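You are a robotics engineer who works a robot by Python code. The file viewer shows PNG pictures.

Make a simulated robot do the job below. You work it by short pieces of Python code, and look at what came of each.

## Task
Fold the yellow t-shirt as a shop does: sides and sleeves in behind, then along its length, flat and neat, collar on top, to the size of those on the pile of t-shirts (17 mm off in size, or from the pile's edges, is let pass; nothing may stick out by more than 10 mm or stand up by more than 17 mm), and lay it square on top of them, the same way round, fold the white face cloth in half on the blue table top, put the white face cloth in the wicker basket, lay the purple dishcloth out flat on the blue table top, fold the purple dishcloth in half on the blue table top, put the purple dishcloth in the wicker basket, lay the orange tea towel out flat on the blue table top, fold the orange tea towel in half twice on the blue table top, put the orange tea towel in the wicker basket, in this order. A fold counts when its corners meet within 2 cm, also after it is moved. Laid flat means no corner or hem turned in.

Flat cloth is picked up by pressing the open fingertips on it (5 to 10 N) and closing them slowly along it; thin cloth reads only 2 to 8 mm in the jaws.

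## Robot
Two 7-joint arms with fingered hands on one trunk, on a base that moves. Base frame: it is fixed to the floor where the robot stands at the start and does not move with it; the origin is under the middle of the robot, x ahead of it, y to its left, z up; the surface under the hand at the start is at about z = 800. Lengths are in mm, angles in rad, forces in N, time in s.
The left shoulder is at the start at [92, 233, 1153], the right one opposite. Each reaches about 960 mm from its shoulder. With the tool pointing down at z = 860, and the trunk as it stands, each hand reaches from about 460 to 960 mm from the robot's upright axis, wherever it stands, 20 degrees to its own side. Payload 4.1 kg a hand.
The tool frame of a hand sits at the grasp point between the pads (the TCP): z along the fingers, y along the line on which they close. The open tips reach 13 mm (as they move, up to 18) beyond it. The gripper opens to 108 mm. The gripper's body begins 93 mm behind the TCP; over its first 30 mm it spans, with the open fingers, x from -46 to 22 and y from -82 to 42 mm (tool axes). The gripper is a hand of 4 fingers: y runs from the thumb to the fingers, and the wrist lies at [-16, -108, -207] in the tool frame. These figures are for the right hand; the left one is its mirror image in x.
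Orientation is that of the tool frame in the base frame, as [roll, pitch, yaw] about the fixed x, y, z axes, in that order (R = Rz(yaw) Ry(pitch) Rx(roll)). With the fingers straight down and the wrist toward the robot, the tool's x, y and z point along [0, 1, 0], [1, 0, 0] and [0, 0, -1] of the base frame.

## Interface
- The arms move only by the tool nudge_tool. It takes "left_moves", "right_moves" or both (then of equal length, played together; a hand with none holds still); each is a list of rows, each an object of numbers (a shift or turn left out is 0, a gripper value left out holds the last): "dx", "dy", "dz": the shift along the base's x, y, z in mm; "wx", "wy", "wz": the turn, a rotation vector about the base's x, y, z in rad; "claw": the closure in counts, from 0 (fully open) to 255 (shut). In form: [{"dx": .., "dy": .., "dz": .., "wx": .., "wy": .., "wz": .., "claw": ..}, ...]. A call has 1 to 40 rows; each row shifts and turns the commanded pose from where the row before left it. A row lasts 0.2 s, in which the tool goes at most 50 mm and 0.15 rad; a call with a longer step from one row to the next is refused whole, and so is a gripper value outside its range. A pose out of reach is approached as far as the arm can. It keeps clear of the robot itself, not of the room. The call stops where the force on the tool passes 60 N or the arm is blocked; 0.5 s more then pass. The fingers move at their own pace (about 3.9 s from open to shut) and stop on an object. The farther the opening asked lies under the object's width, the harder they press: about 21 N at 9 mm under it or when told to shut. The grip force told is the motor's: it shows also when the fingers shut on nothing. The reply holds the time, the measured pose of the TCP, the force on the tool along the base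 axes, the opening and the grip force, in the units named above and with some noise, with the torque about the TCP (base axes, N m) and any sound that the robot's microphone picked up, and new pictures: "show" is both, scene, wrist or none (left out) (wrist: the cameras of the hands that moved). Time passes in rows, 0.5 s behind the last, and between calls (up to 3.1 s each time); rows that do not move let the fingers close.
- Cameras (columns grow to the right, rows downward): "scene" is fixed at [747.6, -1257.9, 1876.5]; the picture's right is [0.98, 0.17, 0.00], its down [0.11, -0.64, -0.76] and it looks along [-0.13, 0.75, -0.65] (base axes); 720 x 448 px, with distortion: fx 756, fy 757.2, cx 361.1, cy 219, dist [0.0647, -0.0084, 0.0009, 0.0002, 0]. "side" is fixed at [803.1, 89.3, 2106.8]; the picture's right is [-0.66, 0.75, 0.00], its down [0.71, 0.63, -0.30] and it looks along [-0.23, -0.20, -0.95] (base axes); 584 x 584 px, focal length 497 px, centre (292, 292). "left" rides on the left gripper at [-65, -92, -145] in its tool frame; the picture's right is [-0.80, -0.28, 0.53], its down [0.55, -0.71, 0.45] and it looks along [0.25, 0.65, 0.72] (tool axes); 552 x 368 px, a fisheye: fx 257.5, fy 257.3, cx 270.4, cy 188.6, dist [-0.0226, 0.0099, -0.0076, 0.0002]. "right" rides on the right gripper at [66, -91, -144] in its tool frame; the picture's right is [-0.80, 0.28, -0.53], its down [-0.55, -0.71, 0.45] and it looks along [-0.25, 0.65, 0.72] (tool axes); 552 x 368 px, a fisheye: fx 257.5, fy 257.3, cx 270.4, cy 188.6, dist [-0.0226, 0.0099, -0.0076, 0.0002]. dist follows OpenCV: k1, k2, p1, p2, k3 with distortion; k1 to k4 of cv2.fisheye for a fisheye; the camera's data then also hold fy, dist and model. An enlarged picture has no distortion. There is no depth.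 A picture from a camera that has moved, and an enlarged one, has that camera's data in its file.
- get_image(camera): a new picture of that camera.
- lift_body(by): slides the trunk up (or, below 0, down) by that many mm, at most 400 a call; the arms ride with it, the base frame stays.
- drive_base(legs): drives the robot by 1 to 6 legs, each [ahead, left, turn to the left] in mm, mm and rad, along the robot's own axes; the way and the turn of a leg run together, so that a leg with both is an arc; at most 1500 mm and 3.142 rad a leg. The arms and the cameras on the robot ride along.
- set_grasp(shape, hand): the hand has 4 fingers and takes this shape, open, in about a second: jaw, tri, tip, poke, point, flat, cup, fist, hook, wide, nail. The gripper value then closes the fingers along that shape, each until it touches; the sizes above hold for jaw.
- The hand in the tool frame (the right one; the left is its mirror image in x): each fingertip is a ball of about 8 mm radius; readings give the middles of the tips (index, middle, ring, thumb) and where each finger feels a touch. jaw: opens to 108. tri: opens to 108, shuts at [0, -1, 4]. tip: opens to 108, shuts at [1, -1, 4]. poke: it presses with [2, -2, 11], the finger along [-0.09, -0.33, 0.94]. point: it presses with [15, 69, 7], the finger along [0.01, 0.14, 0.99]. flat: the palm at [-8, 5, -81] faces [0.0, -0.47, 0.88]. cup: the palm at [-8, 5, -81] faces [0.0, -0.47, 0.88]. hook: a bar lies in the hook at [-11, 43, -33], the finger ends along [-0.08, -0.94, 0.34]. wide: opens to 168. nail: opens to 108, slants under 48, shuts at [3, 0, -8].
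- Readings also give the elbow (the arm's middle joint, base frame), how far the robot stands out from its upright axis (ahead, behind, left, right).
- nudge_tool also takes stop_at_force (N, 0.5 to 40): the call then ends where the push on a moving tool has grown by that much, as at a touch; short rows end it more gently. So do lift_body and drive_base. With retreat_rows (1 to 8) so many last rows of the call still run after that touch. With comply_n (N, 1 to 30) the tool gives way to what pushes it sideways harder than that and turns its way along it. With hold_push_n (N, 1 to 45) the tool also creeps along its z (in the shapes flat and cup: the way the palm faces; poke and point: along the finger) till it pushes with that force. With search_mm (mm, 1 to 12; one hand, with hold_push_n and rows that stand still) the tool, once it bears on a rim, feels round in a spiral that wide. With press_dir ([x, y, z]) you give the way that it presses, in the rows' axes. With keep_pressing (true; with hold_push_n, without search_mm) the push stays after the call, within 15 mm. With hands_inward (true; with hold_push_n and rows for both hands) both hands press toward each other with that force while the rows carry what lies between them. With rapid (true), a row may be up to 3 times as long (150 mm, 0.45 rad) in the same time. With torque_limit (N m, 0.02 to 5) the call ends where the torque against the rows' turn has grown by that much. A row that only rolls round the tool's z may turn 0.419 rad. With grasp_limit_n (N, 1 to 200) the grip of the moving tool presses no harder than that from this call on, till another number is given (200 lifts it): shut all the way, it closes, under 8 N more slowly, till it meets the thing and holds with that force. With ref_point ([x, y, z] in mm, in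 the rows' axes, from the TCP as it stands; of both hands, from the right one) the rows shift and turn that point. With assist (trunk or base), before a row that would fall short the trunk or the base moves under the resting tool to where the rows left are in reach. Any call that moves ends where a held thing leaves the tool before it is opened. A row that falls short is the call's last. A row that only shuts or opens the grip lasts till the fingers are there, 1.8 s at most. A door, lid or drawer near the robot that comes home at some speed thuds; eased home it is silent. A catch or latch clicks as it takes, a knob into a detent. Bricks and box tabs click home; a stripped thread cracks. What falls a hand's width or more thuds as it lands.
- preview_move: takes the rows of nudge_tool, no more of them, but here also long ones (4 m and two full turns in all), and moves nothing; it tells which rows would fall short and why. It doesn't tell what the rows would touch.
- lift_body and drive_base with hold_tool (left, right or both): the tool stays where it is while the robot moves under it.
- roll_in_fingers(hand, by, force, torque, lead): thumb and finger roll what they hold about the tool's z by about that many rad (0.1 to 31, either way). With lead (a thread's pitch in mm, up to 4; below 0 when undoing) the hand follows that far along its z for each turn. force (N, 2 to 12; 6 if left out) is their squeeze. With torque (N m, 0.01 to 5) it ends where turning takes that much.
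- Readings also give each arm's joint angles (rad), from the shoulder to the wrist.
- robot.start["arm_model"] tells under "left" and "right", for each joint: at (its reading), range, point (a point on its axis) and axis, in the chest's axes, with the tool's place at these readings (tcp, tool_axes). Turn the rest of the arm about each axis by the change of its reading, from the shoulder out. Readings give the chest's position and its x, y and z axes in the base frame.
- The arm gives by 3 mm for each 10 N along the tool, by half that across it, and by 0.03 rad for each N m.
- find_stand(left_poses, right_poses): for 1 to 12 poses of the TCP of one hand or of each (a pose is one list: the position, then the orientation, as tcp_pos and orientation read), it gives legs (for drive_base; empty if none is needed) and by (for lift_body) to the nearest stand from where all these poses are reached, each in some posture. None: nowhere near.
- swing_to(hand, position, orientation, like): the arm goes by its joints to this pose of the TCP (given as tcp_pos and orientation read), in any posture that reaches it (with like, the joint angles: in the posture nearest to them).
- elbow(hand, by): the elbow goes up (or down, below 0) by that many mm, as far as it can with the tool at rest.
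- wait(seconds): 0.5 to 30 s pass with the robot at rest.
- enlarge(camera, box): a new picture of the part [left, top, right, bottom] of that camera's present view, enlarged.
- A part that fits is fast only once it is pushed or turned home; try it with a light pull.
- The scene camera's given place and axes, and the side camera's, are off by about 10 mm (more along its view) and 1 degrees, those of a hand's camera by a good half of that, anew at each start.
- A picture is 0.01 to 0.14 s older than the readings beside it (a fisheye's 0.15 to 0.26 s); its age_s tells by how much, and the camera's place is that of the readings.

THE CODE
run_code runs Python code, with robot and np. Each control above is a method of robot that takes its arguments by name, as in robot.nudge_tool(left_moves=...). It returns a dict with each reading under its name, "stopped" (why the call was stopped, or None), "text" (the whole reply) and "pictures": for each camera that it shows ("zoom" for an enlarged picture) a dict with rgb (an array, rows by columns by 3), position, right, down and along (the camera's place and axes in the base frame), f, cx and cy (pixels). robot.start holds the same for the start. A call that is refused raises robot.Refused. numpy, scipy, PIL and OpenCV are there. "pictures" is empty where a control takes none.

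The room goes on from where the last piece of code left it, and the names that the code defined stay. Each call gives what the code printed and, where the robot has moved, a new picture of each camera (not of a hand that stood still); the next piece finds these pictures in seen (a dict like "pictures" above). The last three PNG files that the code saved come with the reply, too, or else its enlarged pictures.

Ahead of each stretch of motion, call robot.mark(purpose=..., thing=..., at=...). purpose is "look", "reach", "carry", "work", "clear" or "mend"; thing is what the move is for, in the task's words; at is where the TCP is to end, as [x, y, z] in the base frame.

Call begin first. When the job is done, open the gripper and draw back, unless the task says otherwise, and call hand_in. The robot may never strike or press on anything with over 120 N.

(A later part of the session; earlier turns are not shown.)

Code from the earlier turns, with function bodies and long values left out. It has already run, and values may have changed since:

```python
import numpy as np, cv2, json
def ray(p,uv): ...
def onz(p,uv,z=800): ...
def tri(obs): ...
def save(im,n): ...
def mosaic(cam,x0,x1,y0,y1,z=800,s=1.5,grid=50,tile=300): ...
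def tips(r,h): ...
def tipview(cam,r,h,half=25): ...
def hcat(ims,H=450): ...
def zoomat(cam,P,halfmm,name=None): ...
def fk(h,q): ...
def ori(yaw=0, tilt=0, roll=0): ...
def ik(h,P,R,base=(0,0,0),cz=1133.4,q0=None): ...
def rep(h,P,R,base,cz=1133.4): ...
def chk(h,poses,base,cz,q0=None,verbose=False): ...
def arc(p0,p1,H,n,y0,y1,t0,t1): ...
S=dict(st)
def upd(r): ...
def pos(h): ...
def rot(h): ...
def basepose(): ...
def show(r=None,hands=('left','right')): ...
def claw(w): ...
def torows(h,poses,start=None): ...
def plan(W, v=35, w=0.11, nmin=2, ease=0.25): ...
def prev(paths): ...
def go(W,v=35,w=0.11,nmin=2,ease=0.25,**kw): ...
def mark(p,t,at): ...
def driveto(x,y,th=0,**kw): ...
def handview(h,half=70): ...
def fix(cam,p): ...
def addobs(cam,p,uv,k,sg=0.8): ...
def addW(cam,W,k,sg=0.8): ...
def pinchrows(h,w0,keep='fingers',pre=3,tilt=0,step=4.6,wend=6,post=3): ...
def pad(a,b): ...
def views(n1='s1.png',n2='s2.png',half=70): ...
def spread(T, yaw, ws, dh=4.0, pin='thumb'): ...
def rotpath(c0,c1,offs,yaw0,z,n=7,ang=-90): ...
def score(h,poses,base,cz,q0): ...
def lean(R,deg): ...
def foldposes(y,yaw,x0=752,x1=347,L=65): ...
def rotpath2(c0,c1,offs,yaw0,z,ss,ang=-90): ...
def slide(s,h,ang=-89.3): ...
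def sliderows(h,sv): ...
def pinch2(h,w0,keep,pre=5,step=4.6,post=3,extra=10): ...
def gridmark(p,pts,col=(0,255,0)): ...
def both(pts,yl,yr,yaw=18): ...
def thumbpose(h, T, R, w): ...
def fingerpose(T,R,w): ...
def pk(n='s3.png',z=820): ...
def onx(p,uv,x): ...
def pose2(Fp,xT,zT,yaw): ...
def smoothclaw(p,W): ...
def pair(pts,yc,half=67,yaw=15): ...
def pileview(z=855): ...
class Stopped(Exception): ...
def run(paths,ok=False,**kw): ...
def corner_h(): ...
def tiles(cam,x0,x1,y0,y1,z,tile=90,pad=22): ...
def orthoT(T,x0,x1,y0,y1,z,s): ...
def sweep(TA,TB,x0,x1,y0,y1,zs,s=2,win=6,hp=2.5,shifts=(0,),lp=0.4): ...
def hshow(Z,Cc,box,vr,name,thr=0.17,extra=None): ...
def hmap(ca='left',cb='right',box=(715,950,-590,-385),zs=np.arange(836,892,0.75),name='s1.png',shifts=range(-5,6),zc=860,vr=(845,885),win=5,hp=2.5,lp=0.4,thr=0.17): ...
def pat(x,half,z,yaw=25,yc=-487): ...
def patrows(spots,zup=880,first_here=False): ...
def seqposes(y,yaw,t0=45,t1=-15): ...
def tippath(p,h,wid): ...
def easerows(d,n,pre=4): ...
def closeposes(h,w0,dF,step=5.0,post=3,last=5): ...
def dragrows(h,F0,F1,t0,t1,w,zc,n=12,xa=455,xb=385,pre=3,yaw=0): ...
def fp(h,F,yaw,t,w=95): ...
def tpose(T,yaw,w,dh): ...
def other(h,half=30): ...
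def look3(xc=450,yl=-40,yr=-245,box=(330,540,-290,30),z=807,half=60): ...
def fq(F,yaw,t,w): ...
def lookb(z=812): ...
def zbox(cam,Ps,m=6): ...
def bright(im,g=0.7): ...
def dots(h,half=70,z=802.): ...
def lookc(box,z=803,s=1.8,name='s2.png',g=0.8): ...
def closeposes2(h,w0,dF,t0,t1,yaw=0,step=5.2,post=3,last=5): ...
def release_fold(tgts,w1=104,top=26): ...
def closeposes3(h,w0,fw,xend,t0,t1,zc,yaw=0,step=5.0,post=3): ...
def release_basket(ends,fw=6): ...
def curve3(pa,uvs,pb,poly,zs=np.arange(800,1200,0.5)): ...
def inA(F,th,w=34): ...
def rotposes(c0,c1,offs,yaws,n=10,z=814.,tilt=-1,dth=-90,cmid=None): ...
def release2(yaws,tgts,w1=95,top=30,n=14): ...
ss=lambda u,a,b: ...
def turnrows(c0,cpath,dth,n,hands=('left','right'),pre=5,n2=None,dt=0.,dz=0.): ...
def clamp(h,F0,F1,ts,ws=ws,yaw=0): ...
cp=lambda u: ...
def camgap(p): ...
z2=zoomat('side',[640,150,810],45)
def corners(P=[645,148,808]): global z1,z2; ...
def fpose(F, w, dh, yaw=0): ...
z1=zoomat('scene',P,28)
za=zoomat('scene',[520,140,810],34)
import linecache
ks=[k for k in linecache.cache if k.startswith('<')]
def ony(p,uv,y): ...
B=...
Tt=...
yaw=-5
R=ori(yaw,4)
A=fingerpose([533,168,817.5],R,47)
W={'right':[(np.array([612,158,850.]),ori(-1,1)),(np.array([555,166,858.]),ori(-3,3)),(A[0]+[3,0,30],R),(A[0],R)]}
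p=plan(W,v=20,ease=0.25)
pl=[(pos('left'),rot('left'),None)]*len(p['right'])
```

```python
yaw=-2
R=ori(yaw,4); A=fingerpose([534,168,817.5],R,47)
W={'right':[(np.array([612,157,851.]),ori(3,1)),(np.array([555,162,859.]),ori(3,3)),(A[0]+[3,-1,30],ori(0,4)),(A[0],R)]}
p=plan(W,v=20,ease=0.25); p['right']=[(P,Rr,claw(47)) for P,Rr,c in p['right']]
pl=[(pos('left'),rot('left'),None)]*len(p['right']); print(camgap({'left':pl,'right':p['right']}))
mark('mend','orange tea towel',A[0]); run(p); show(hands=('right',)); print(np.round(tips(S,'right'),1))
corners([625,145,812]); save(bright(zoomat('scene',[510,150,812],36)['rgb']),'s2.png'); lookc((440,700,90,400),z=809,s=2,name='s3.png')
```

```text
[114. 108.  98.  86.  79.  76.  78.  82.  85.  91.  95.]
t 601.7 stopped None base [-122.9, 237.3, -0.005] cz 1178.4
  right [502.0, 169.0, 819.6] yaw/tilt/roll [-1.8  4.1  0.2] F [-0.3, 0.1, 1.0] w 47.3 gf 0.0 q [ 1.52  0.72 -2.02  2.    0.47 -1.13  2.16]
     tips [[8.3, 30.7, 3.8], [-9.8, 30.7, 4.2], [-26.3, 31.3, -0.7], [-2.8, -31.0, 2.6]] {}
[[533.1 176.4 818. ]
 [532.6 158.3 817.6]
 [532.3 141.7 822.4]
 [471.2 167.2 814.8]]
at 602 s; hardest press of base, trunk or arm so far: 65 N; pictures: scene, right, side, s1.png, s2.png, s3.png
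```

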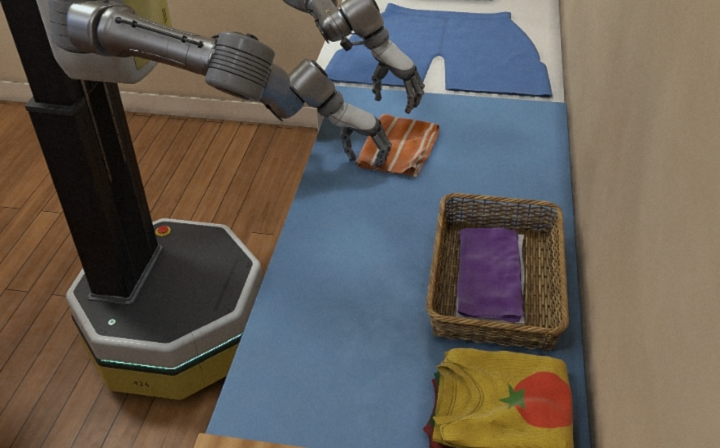

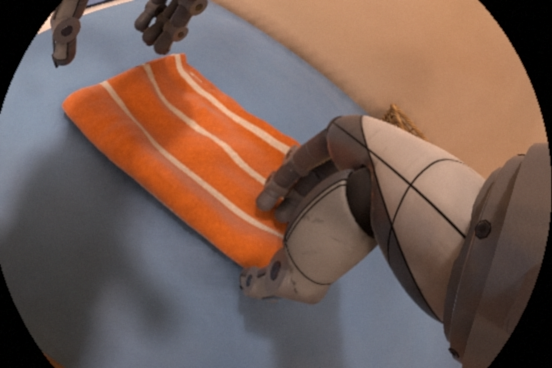

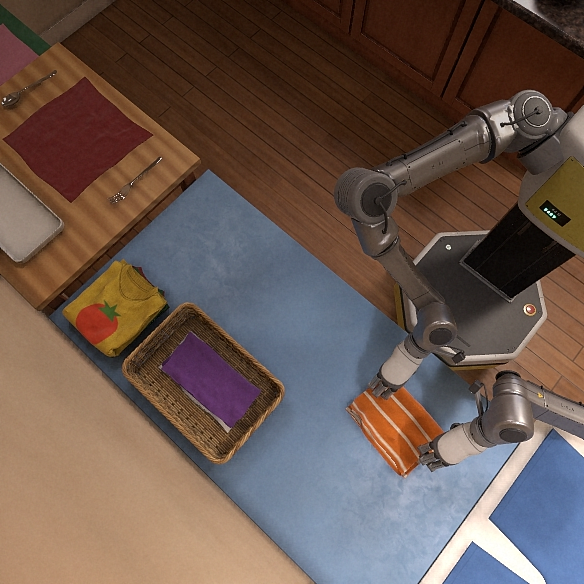

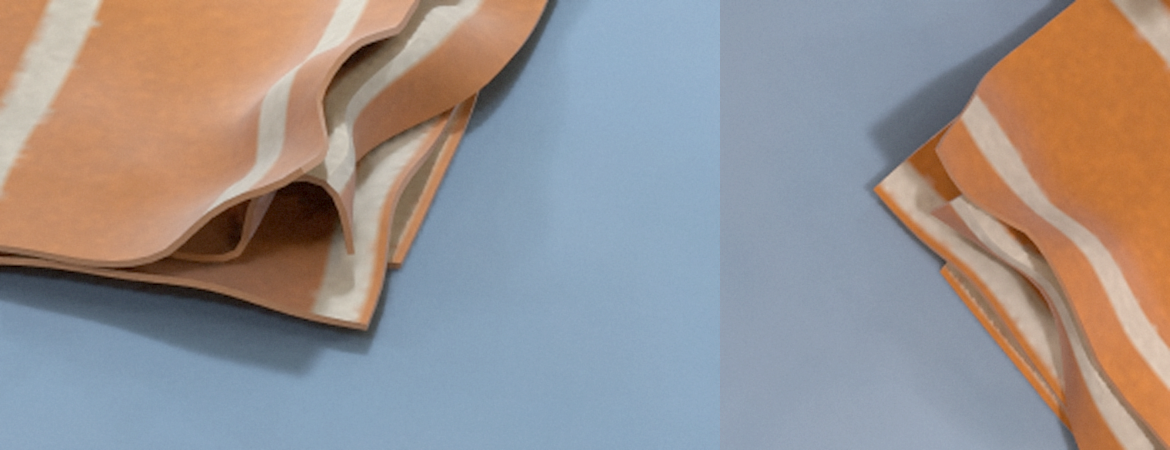

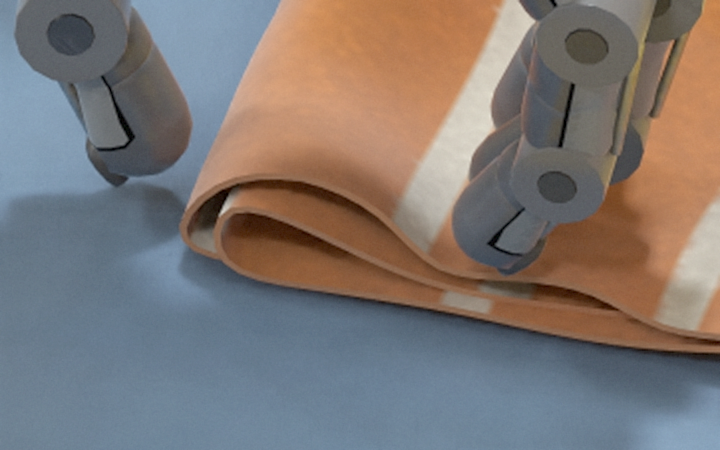

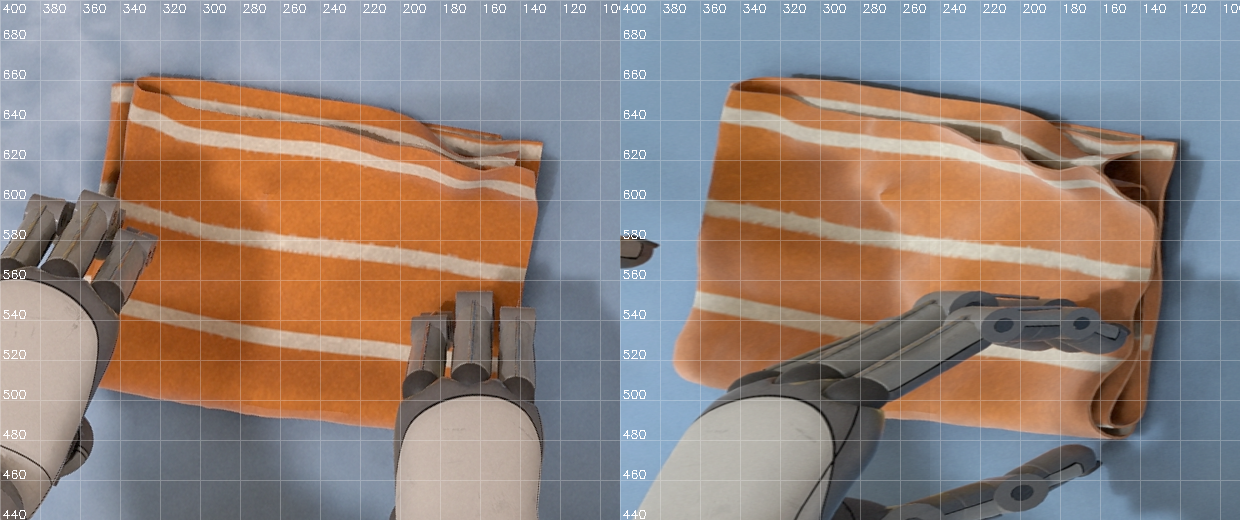

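```python
def sd(u,v): return ((u-720)*584/450,v*584/450)
def cor(d):
    o={}
    for k,(a,b) in d.items():
        X,e=tri([(z1,a),(z2,sd(*b))]); o[k]=X; print(k,np.round(X,1),round(e[0],1))
    ks=list(o)
    print({a+b:round(float(np.linalg.norm(o[a]-o[b])),1) for i,a in enumerate(ks) for b in ks[i+1:]})
    return o
C=cor({'B1':((400,264),(941,270)),'T1':((367,327),(875,189)),'T2':((350,252),(930,213)),'B2':((303,172),(937,148))})
```

```text
B1 [631.3 150.4 800.6] 0.3
T1 [628.2 129.7 803.4] 0.3
T2 [624.6 141.  809. ] 0.2
B2 [617.  132.9 829.9] 0.2
{'B1T1': 21.1, 'B1T2': 14.3, 'B1B2': 37.0, 'T1T2': 13.2, 'T1B2': 28.9, 'T2B2': 23.6}
at 602 s; hardest press of base, trunk or arm so far: 65 N; pictures: none, as the robot has not moved
```

```python
R=ori(-2,6); out=[]
ws_=[42,36,30,24,18,12,6,0,0,0]
for i,w in enumerate(ws_):
    f=min(1,(i+1)/8)
    out.append((np.array([502-3*f,169,819.3-0.6*f]),ori(-2,4+3*f),claw(w)))
mark('mend','orange tea towel',out[-1][0]); run({'right':out},grasp_limit_n=12); show(hands=('right',)); print(np.round(tips(S,'right'),1))
corners([625,145,812]); save(bright(zoomat('scene',[520,150,812],40)['rgb']),'s2.png')
```

```text
t 604.1 stopped None base [-122.9, 237.3, -0.005] cz 1178.5
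  right [498.5, 169.7, 819.7] yaw/tilt/roll [-2.3  7.   0. ] F [0.6, 0.0, 3.9] w 0.0 gf 7.1 q [ 1.5   0.71 -2.03  2.02  0.41 -1.2   2.2 ]
     tips [[9.4, 3.8, 5.3], [-9.1, 3.9, 4.8], [-27.1, 0.2, 1.2], [-0.8, -11.9, 5.0]] {}
[[503.3 178.9 814.9]
 [502.6 160.4 815.4]
 [497.8 142.6 818.5]
 [487.3 169.3 813.3]]
at 604 s; hardest press of base, trunk or arm so far: 65 N; pictures: scene, right, side, s1.png, s2.png
```

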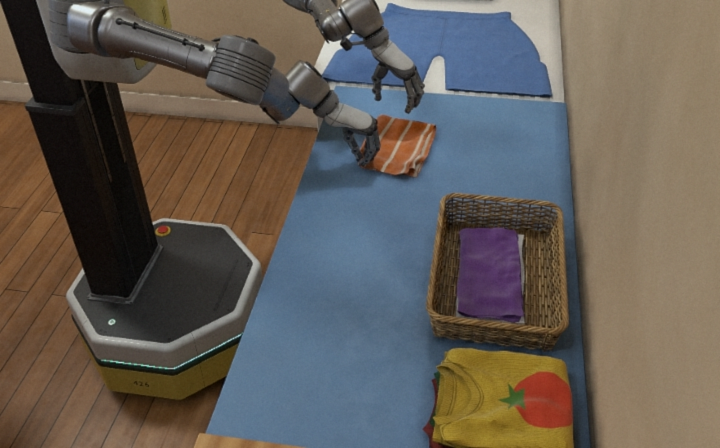

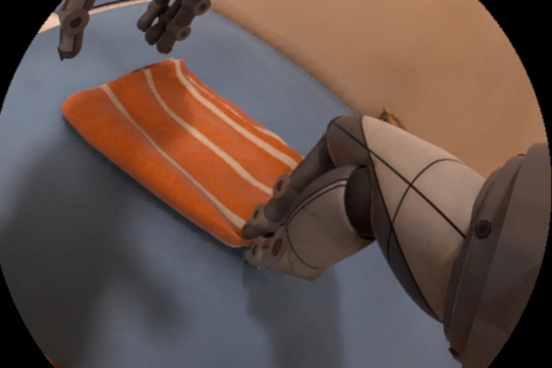

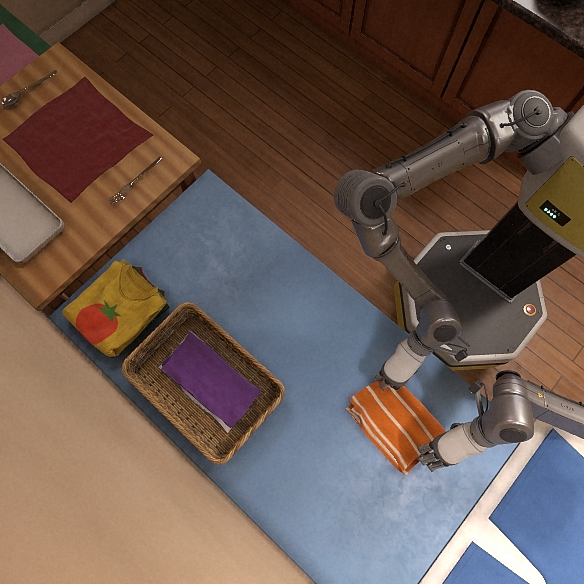

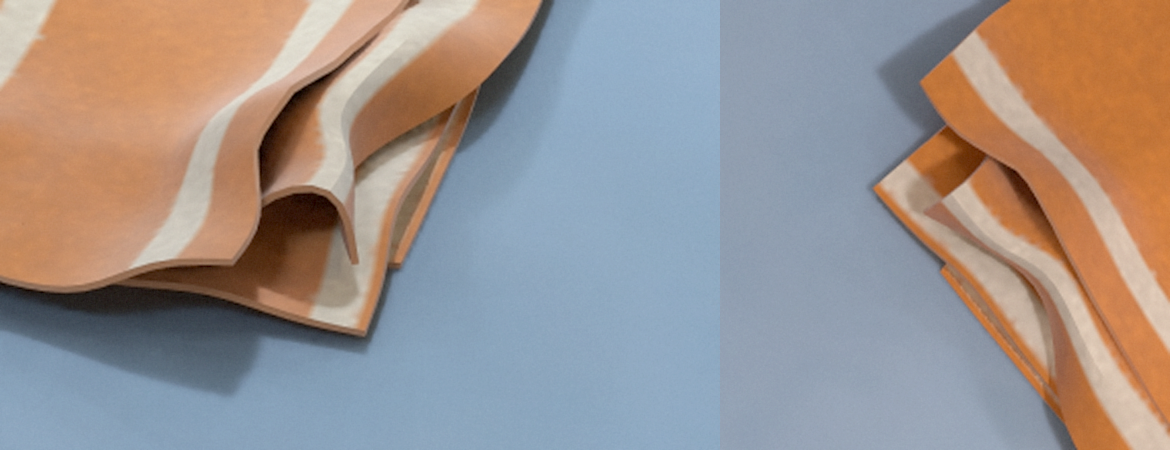

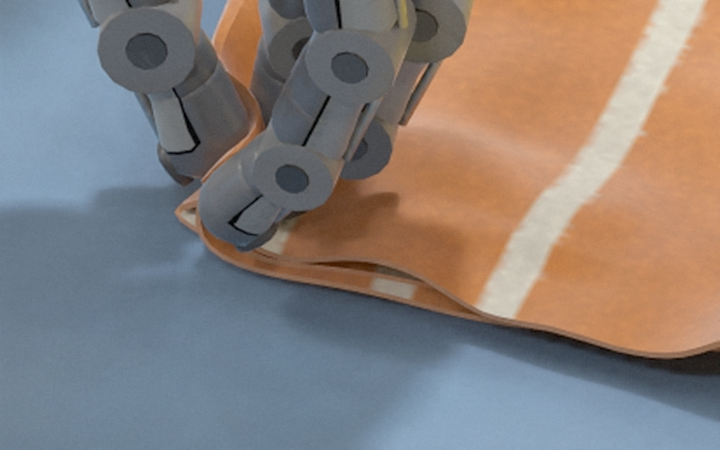

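```python
C=cor({'B1':((400,264),(941,270)),'T1':((365,333),(874,189)),'T2':((356,262),(924,211)),'B2':((235,263),(920,81))})
save(np.hstack([bright(handview('right',35)),bright(zoomat('left',[497,170,815],40)['rgb'])]),'s1.png'); save(bright(zoomat('scene',[497,160,815],24)['rgb']),'s2.png'); lookc((440,700,90,400),z=809,s=2,name='s3.png')
```

```text
B1 [631.3 150.4 800.6] 0.3
T1 [628.1 129.6 802.2] 0.2
T2 [625.3 139.9 808.1] 0.1
B2 [607.8 122.1 819.3] 0.5
{'B1T1': 21.2, 'B1T2': 14.2, 'B1B2': 41.3, 'T1T2': 12.2, 'T1B2': 27.6, 'T2B2': 27.4}
at 604 s; hardest press of base, trunk or arm so far: 65 N; pictures: s1.png, s2.png, s3.png
```

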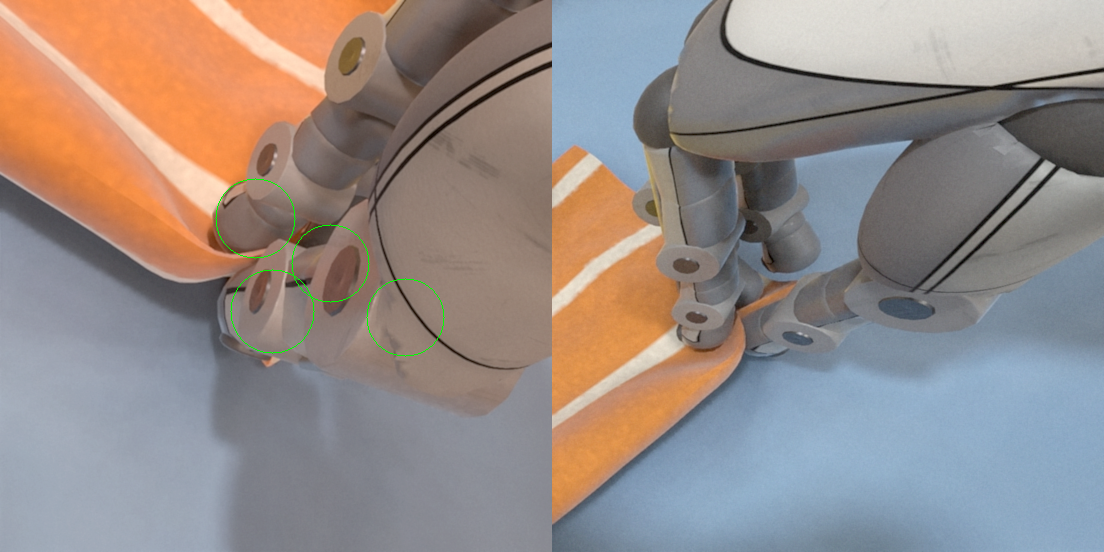

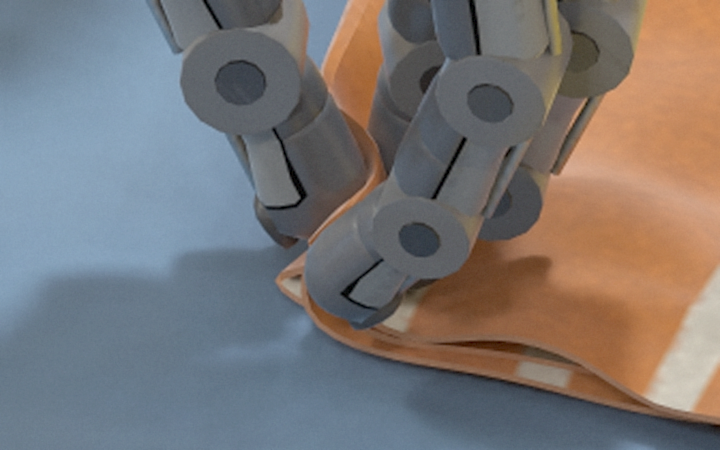

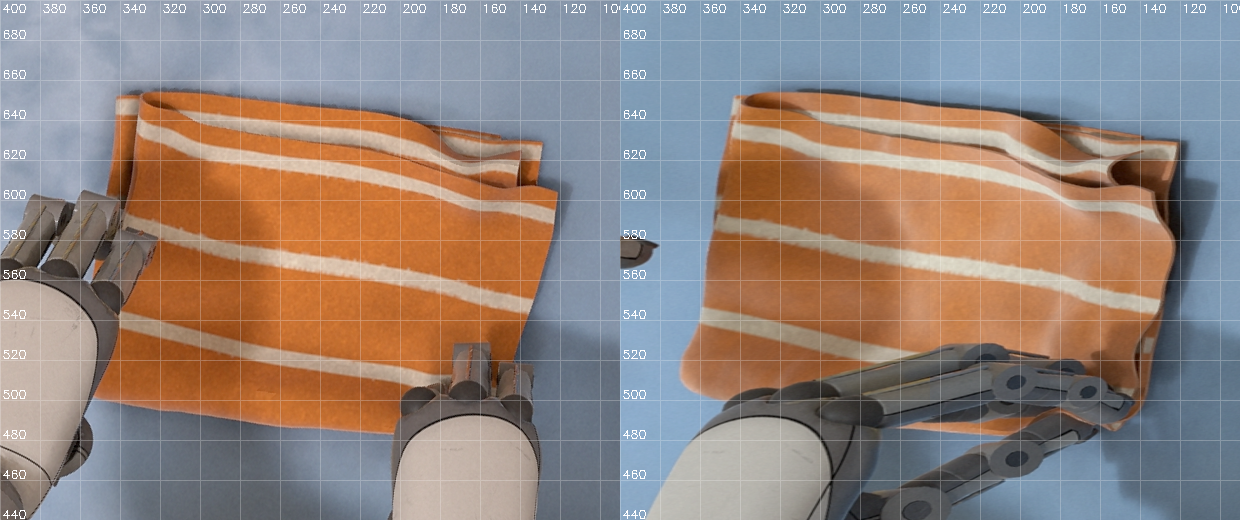

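```python
P=pos('right'); R=rot('right')
mark('mend','orange tea towel',P+[-7,0,9])
go({'right':[(P+[-2,0,5],R),(P+[-7,0,9],R)]},v=2.5,ease=0.2); show(hands=('right',)); print(np.round(tips(S,'right'),1))
corners([618,145,812]); save(bright(zoomat('scene',[515,150,815],36)['rgb']),'s2.png'); lookc((440,700,90,400),z=809,s=2,name='s3.png')
```

```text
t 606.2 stopped None base [-122.9, 237.3, -0.005] cz 1178.4
  right [491.4, 169.4, 827.1] yaw/tilt/roll [-2.3  6.9 -0. ] F [2.3, -0.5, 0.2] w 0.0 gf 12.4 q [ 1.52  0.72 -2.04  2.06  0.42 -1.21  2.21]
     tips [[9.4, 0.8, 2.9], [-10.1, 2.7, 4.6], [-27.1, 0.2, 1.2], [-1.0, -10.4, 4.8]] {}
[[492.9 178.7 824.3]
 [494.2 159.2 822.9]
 [490.7 142.3 825.9]
 [481.6 168.8 821.1]]
at 606 s; hardest press of base, trunk or arm so far: 65 N; pictures: scene, right, side, s1.png, s2.png, s3.png
```

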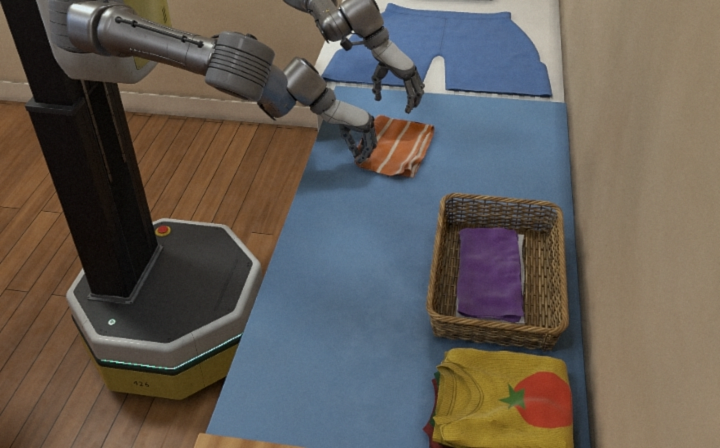

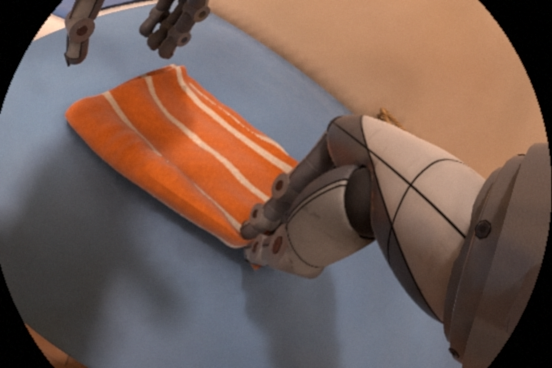

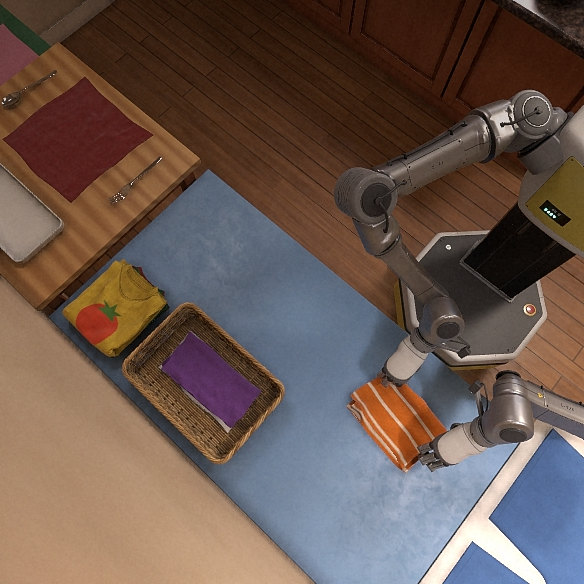

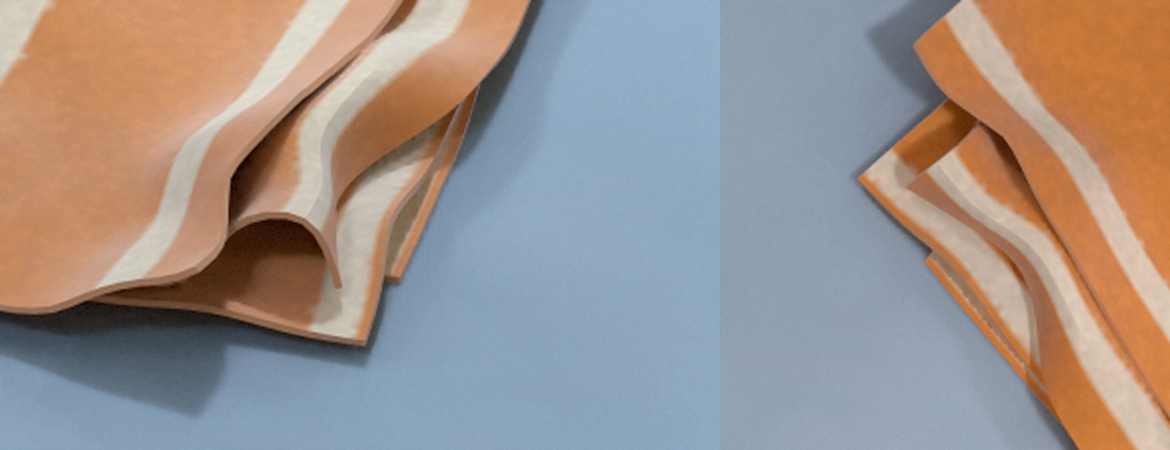

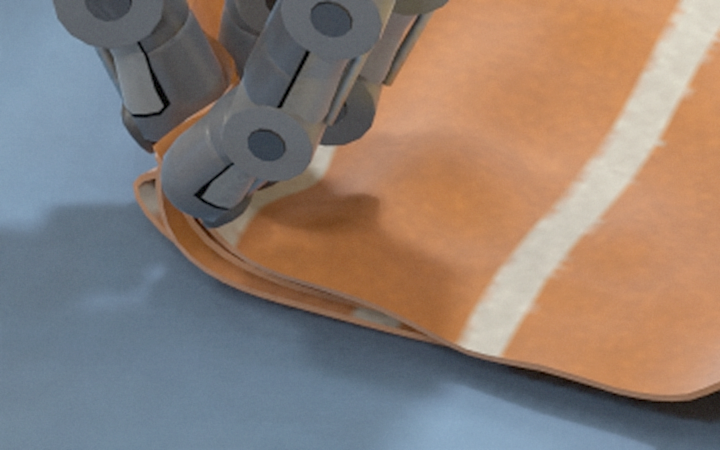

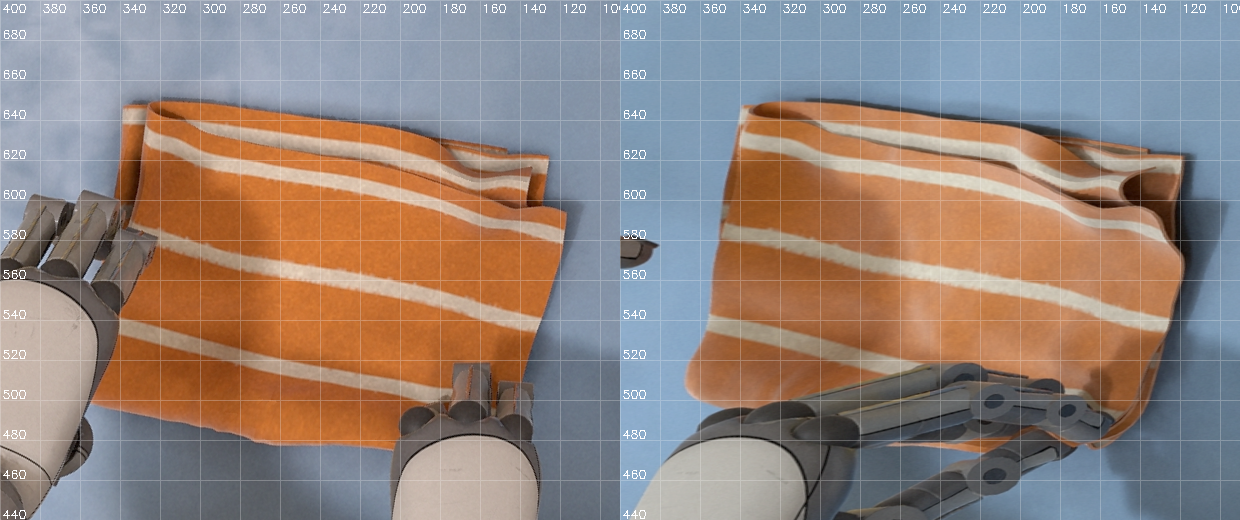

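```python
C=cor({'B1':((400,281),(926,260)),'T1':((364,343),(858,178)),'T2':((339,288),(907,187)),'B2':((200,270),(913,45))})
zr=zoomat('right',[505,310,812],60); zs=zoomat('scene',[520,330,815],45); zl=zoomat('left',[505,310,812],60)
save(bright(hcat([zr['rgb'],zl['rgb']])),'s1.png'); save(bright(zs['rgb']),'s2.png'); save(bright(mosaic('side',460,600,260,380,z=812,s=5,grid=10)),'s3.png')
```

```text
B1 [624.6 147.5 799.9] 0.4
T1 [621.4 126.2 803.1] 0.1
T2 [616.4 134.8 807. ] 0.1
B2 [596.  116.9 821.7] 0.2
{'B1T1': 21.7, 'B1T2': 16.6, 'B1B2': 47.2, 'T1T2': 10.7, 'T1B2': 32.8, 'T2B2': 30.9}
at 606 s; hardest press of base, trunk or arm so far: 65 N; pictures: s1.png, s2.png, s3.png
```

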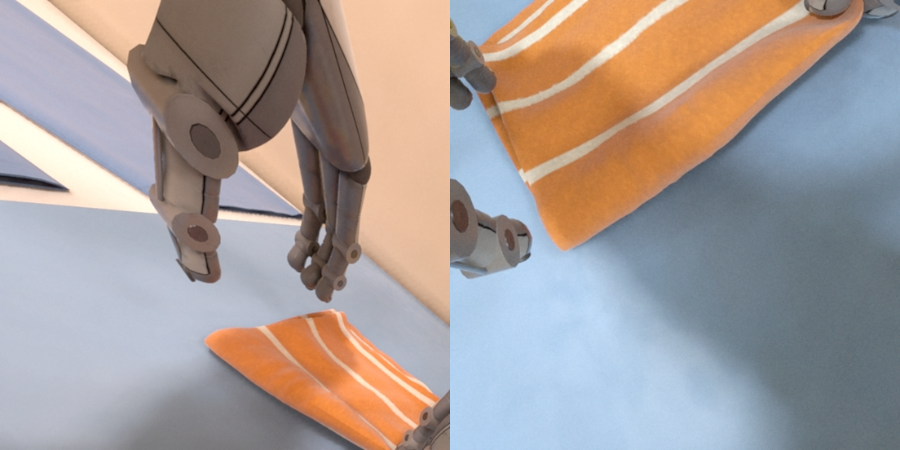

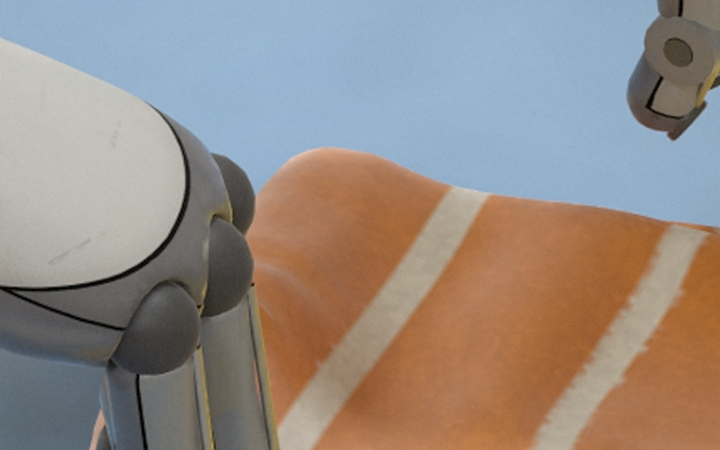

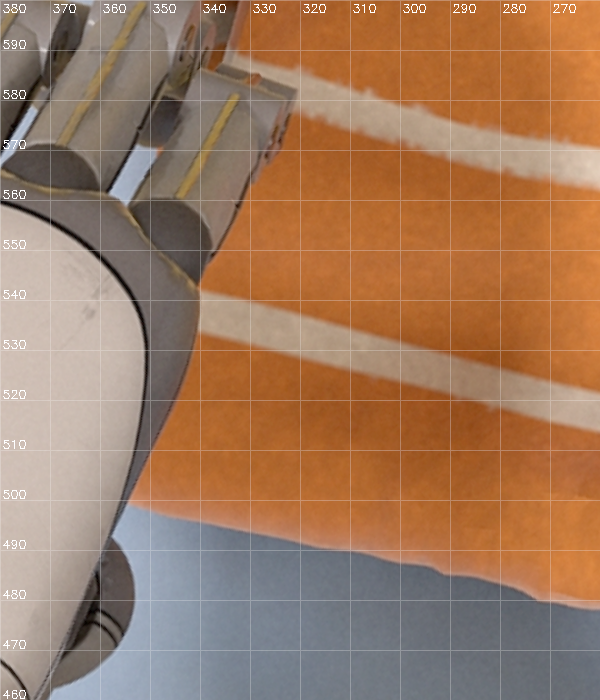

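```python
def pinpose(F,yaw,t,w):
    fy=w/2+7.3 if w>=8 else 4+w*7.3/8; fz=np.interp(w,[0,40],[5,4.2]); R=ori(yaw,t)
    return (np.array(F,float)-R@[0,fy,fz],R,claw(w))
def pinclose(F,yaw,ws_=(35,30,25,20,15,10,5,0,0,0,0),dh=4.):
    out=[]
    for i,w in enumerate(ws_):
        t=np.degrees(np.arcsin((dh+1.5)/(max(w,10)+15))); q=pinpose(F,yaw,t,w if w>0 else (2 if ws_[i-1]>0 else 0)); out.append((q[0],q[1],claw(w)))
    return out
F=np.array([522,319,814.7]); a=pinpose(F+[0,0,26],-12,4,40); b=pinpose(F,-12,5.7,40)
p=plan({'left':[(np.array([520,331,866.]),ori(-14,0),claw(40)),a,b]},v=14,ease=0.3); p['left']=[(P,R,claw(40)) for P,R,c in p['left']]+[b]
print(tippath(p,'left',40)); prev(p)
print(camgap({'left':p['left'],'right':[(pos('right'),rot('right'))]*len(p['left'])}))
mark('mend','orange tea towel',b[0]); run(p); show(); print(np.round(tips(S,'left'),1))
save(bright(hcat([zoomat('right',[505,320,812],40)['rgb'],zoomat('left',[505,320,812],45)['rgb']],550)),'s1.png')
```

```text
[[566. 860. 513. 865.]
 [559. 861. 505. 865.]
 [548. 862. 494. 864.]
 [536. 859. 482. 859.]
 [526. 849. 471. 848.]
 [523. 838. 468. 836.]
 [523. 827. 468. 824.]
 [523. 819. 468. 815.]
 [523. 815. 468. 811.]
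 [523. 815. 468. 811.]]
rows 10 every row is in reach
left fingertips at the last pose, as now bent (base frame): [[534.0, 306.0, 815.0], [538.0, 324.0, 816.0], [543.0, 343.0, 819.0], [455.0, 337.0, 809.0]]
[98. 89. 79. 67. 54. 47. 44. 44. 45. 45.]
t 608.7 stopped None base [-122.9, 237.3, -0.005] cz 1178.4
  left [494.5, 325.0, 816.3] yaw/tilt/roll [-12.1   5.4   0.2] F [-0.5, 1.2, 0.4] w 38.4 gf 0.0 q [ 0.66  0.62 -0.99  2.01  0.25 -1.36  1.08]
     tips [[-9.0, 27.2, 4.0], [9.0, 28.0, 4.2], [28.2, 28.7, 1.7], [1.2, -27.8, 3.2]] {}
  right [491.5, 169.4, 827.1] yaw/tilt/roll [-2.3  6.9 -0.1] F [2.3, -0.6, 0.3] w 0.0 gf 12.0 q [ 1.52  0.72 -2.04  2.06  0.42 -1.21  2.21]
     tips [[9.4, 0.8, 2.9], [-10.1, 2.7, 4.6], [-27.1, 0.2, 1.2], [-1.0, -10.4, 4.8]] {}
[[519.5 310.5 814.9]
 [524.  327.9 814.8]
 [528.5 346.6 817.4]
 [468.  331.9 810.5]]
at 609 s; hardest press of base, trunk or arm so far: 65 N; pictures: scene, left, side, s1.png
```

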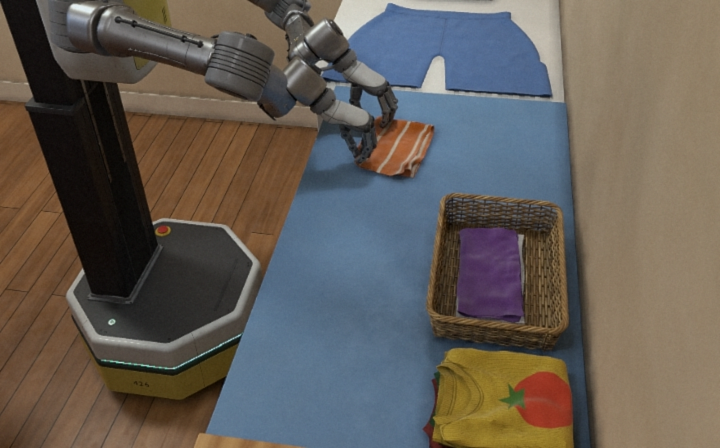

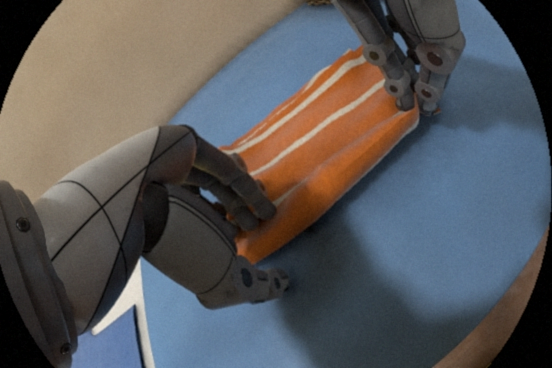

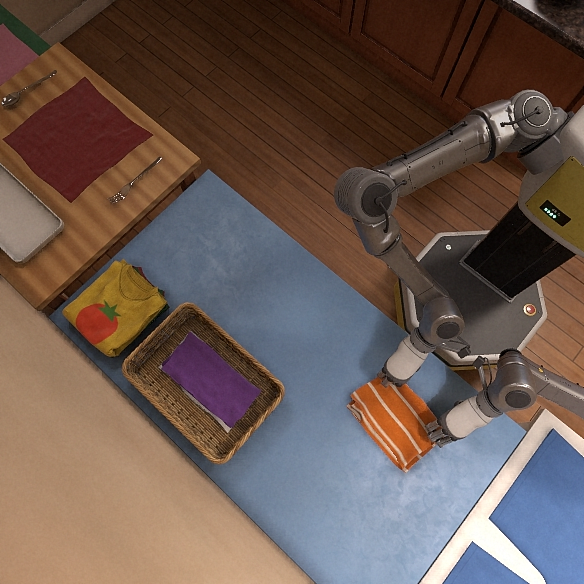

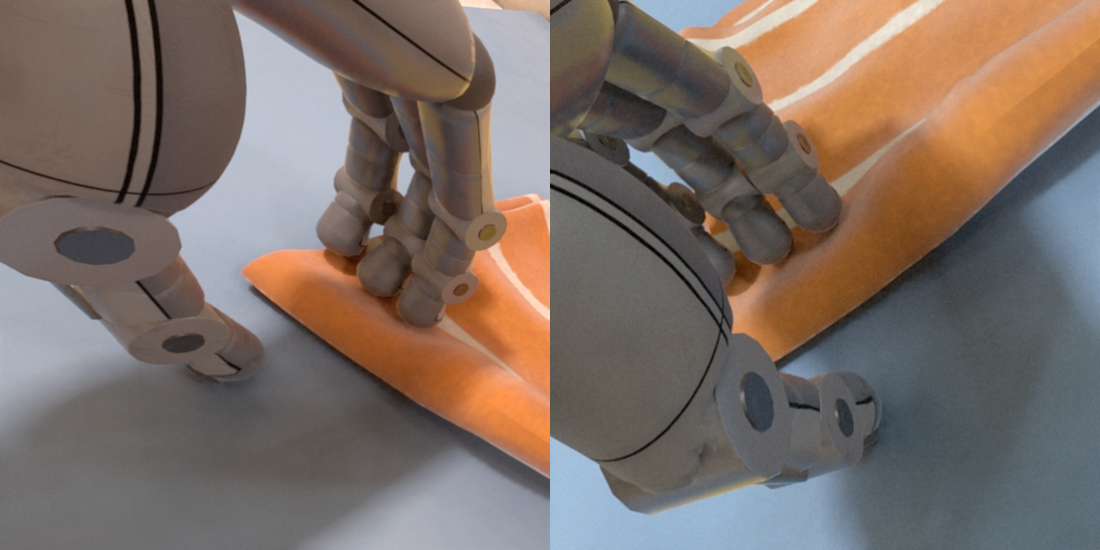

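```python
def pinpose(F,yaw,t,w,roll=0):
    fy=w/2+8.2 if w>=8 else 4+w*8.2/8; fz=np.interp(w,[0,40],[5,4.2]); R=ori(yaw,t,roll)
    return (np.array(F,float)-R@[0,fy,fz],R,claw(w))
F=np.array([521.8,319.2,813.3]); L=[];Rr=[]
ws_=(38,38,34,29,24,19,14,9,4,0,0,0,0)
for i,w in enumerate(ws_):
    f=min(1,(i+1)/6); t=np.degrees(np.arcsin((3.2+1.0)/(max(w,8)+16)))
    q=pinpose(F,-12,t,w if w>0 else (1.5 if ws_[i-1]>0 else 0),-2*f); L.append((q[0],q[1],claw(w)))
    Rr.append((pos('right'),ori(-2.3+2.3*f,6.9,8*f),255))
p={'left':L,'right':Rr}; print(camgap(p)); print(tippath(p,'left',38)); prev(p)
```

```text
[49. 54. 59. 64. 69. 74. 75. 76. 75. 75. 75. 75. 75.]
[[522. 814. 469. 811.]
 [522. 814. 469. 811.]
 [522. 814. 473. 811.]
 [521. 814. 478. 811.]
 [522. 814. 482. 812.]
 [522. 814. 487. 812.]
 [522. 814. 492. 812.]
 [521. 814. 497. 812.]
 [523. 815. 504. 813.]
 [524. 815. 508. 814.]
 [525. 815. 510. 814.]
 [525. 815. 510. 814.]
 [525. 815. 510. 814.]]
rows 13 every row is in reach
left fingertips at the last pose, as now bent (base frame): [[542.0, 305.0, 819.0], [547.0, 322.0, 818.0], [551.0, 341.0, 820.0], [492.0, 327.0, 809.0]]
right fingertips at the last pose, as now bent (base frame): [[493.0, 180.0, 825.0], [495.0, 160.0, 821.0], [492.0, 143.0, 822.0], [481.0, 170.0, 822.0]]
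at 609 s; hardest press of base, trunk or arm so far: 65 N; pictures: scene, side
```

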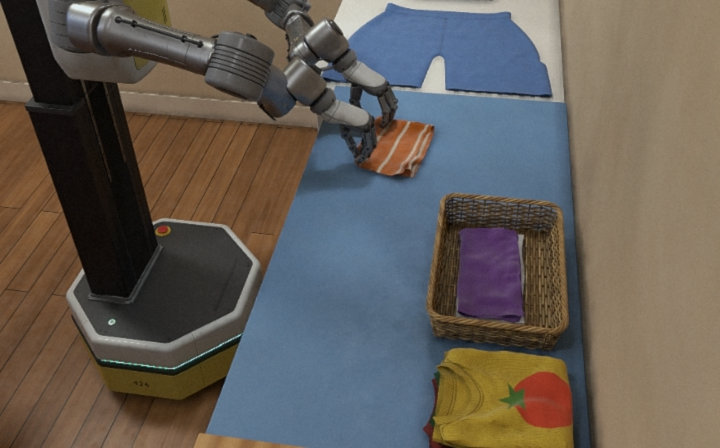

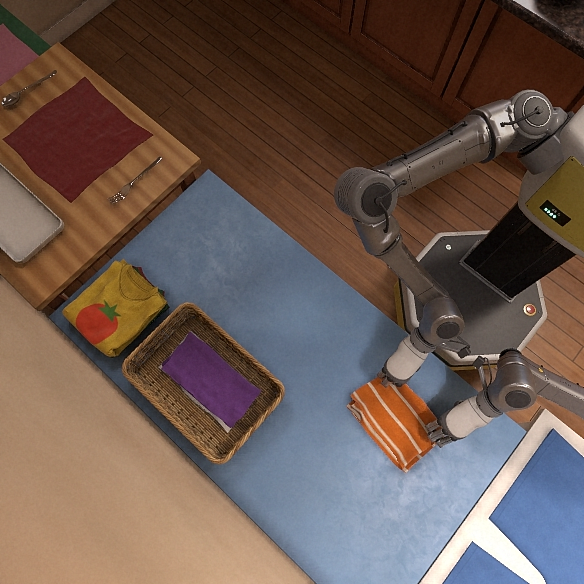

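```python
L=[]
for i,w in enumerate(ws_):
    f=min(1,(i+1)/6); t=np.degrees(np.arcsin((3.2+1.0)/(max(w,8)+16)))
    q=pinpose(F,-12,t,max(w,3),-2*f); L.append((q[0],q[1],claw(w)))
mark('mend','orange tea towel',L[-1][0]); run({'left':L,'right':Rr},grasp_limit_n=13); show(); print(np.round(tips(S,'left'),1))
save(bright(hcat([zoomat('right',[512,320,815],40)['rgb'],zoomat('left',[512,320,815],45)['rgb']],550)),'s1.png'); lookc((440,700,90,400),z=809,s=2,name='s3.png')
```

```text
t 611.8 stopped None base [-122.9, 237.3, -0.005] cz 1177.8
  left [514.1, 320.3, 817.2] yaw/tilt/roll [-11.9  10.2  -2.1] F [-1.4, 1.4, 1.3] w 10.2 gf 13.2 q [ 0.65  0.62 -0.98  1.96  0.18 -1.25  1.1 ]
     tips [[-9.4, 10.1, 3.8], [10.0, 12.1, 3.5], [27.7, 7.8, 0.4], [-2.2, -5.3, 0.7]] {}
  right [491.5, 169.1, 827.5] yaw/tilt/roll [0.1 7.  7.9] F [0.4, -0.8, 0.0] w 0.0 gf 12.7 q [ 1.45  0.81 -2.    2.06  0.27 -1.06  2.23]
     tips [[9.1, 4.1, 4.9], [-8.5, 4.2, 5.4], [-27.1, 0.2, 1.2], [0.7, -10.4, 4.0]] {}
[[522.5 308.8 815.6]
 [528.5 327.4 815.5]
 [527.6 345.7 817.2]
 [508.6 319.2 815.7]]
at 612 s; hardest press of base, trunk or arm so far: 65 N; pictures: scene, right, left, side, s1.png, s3.png
```

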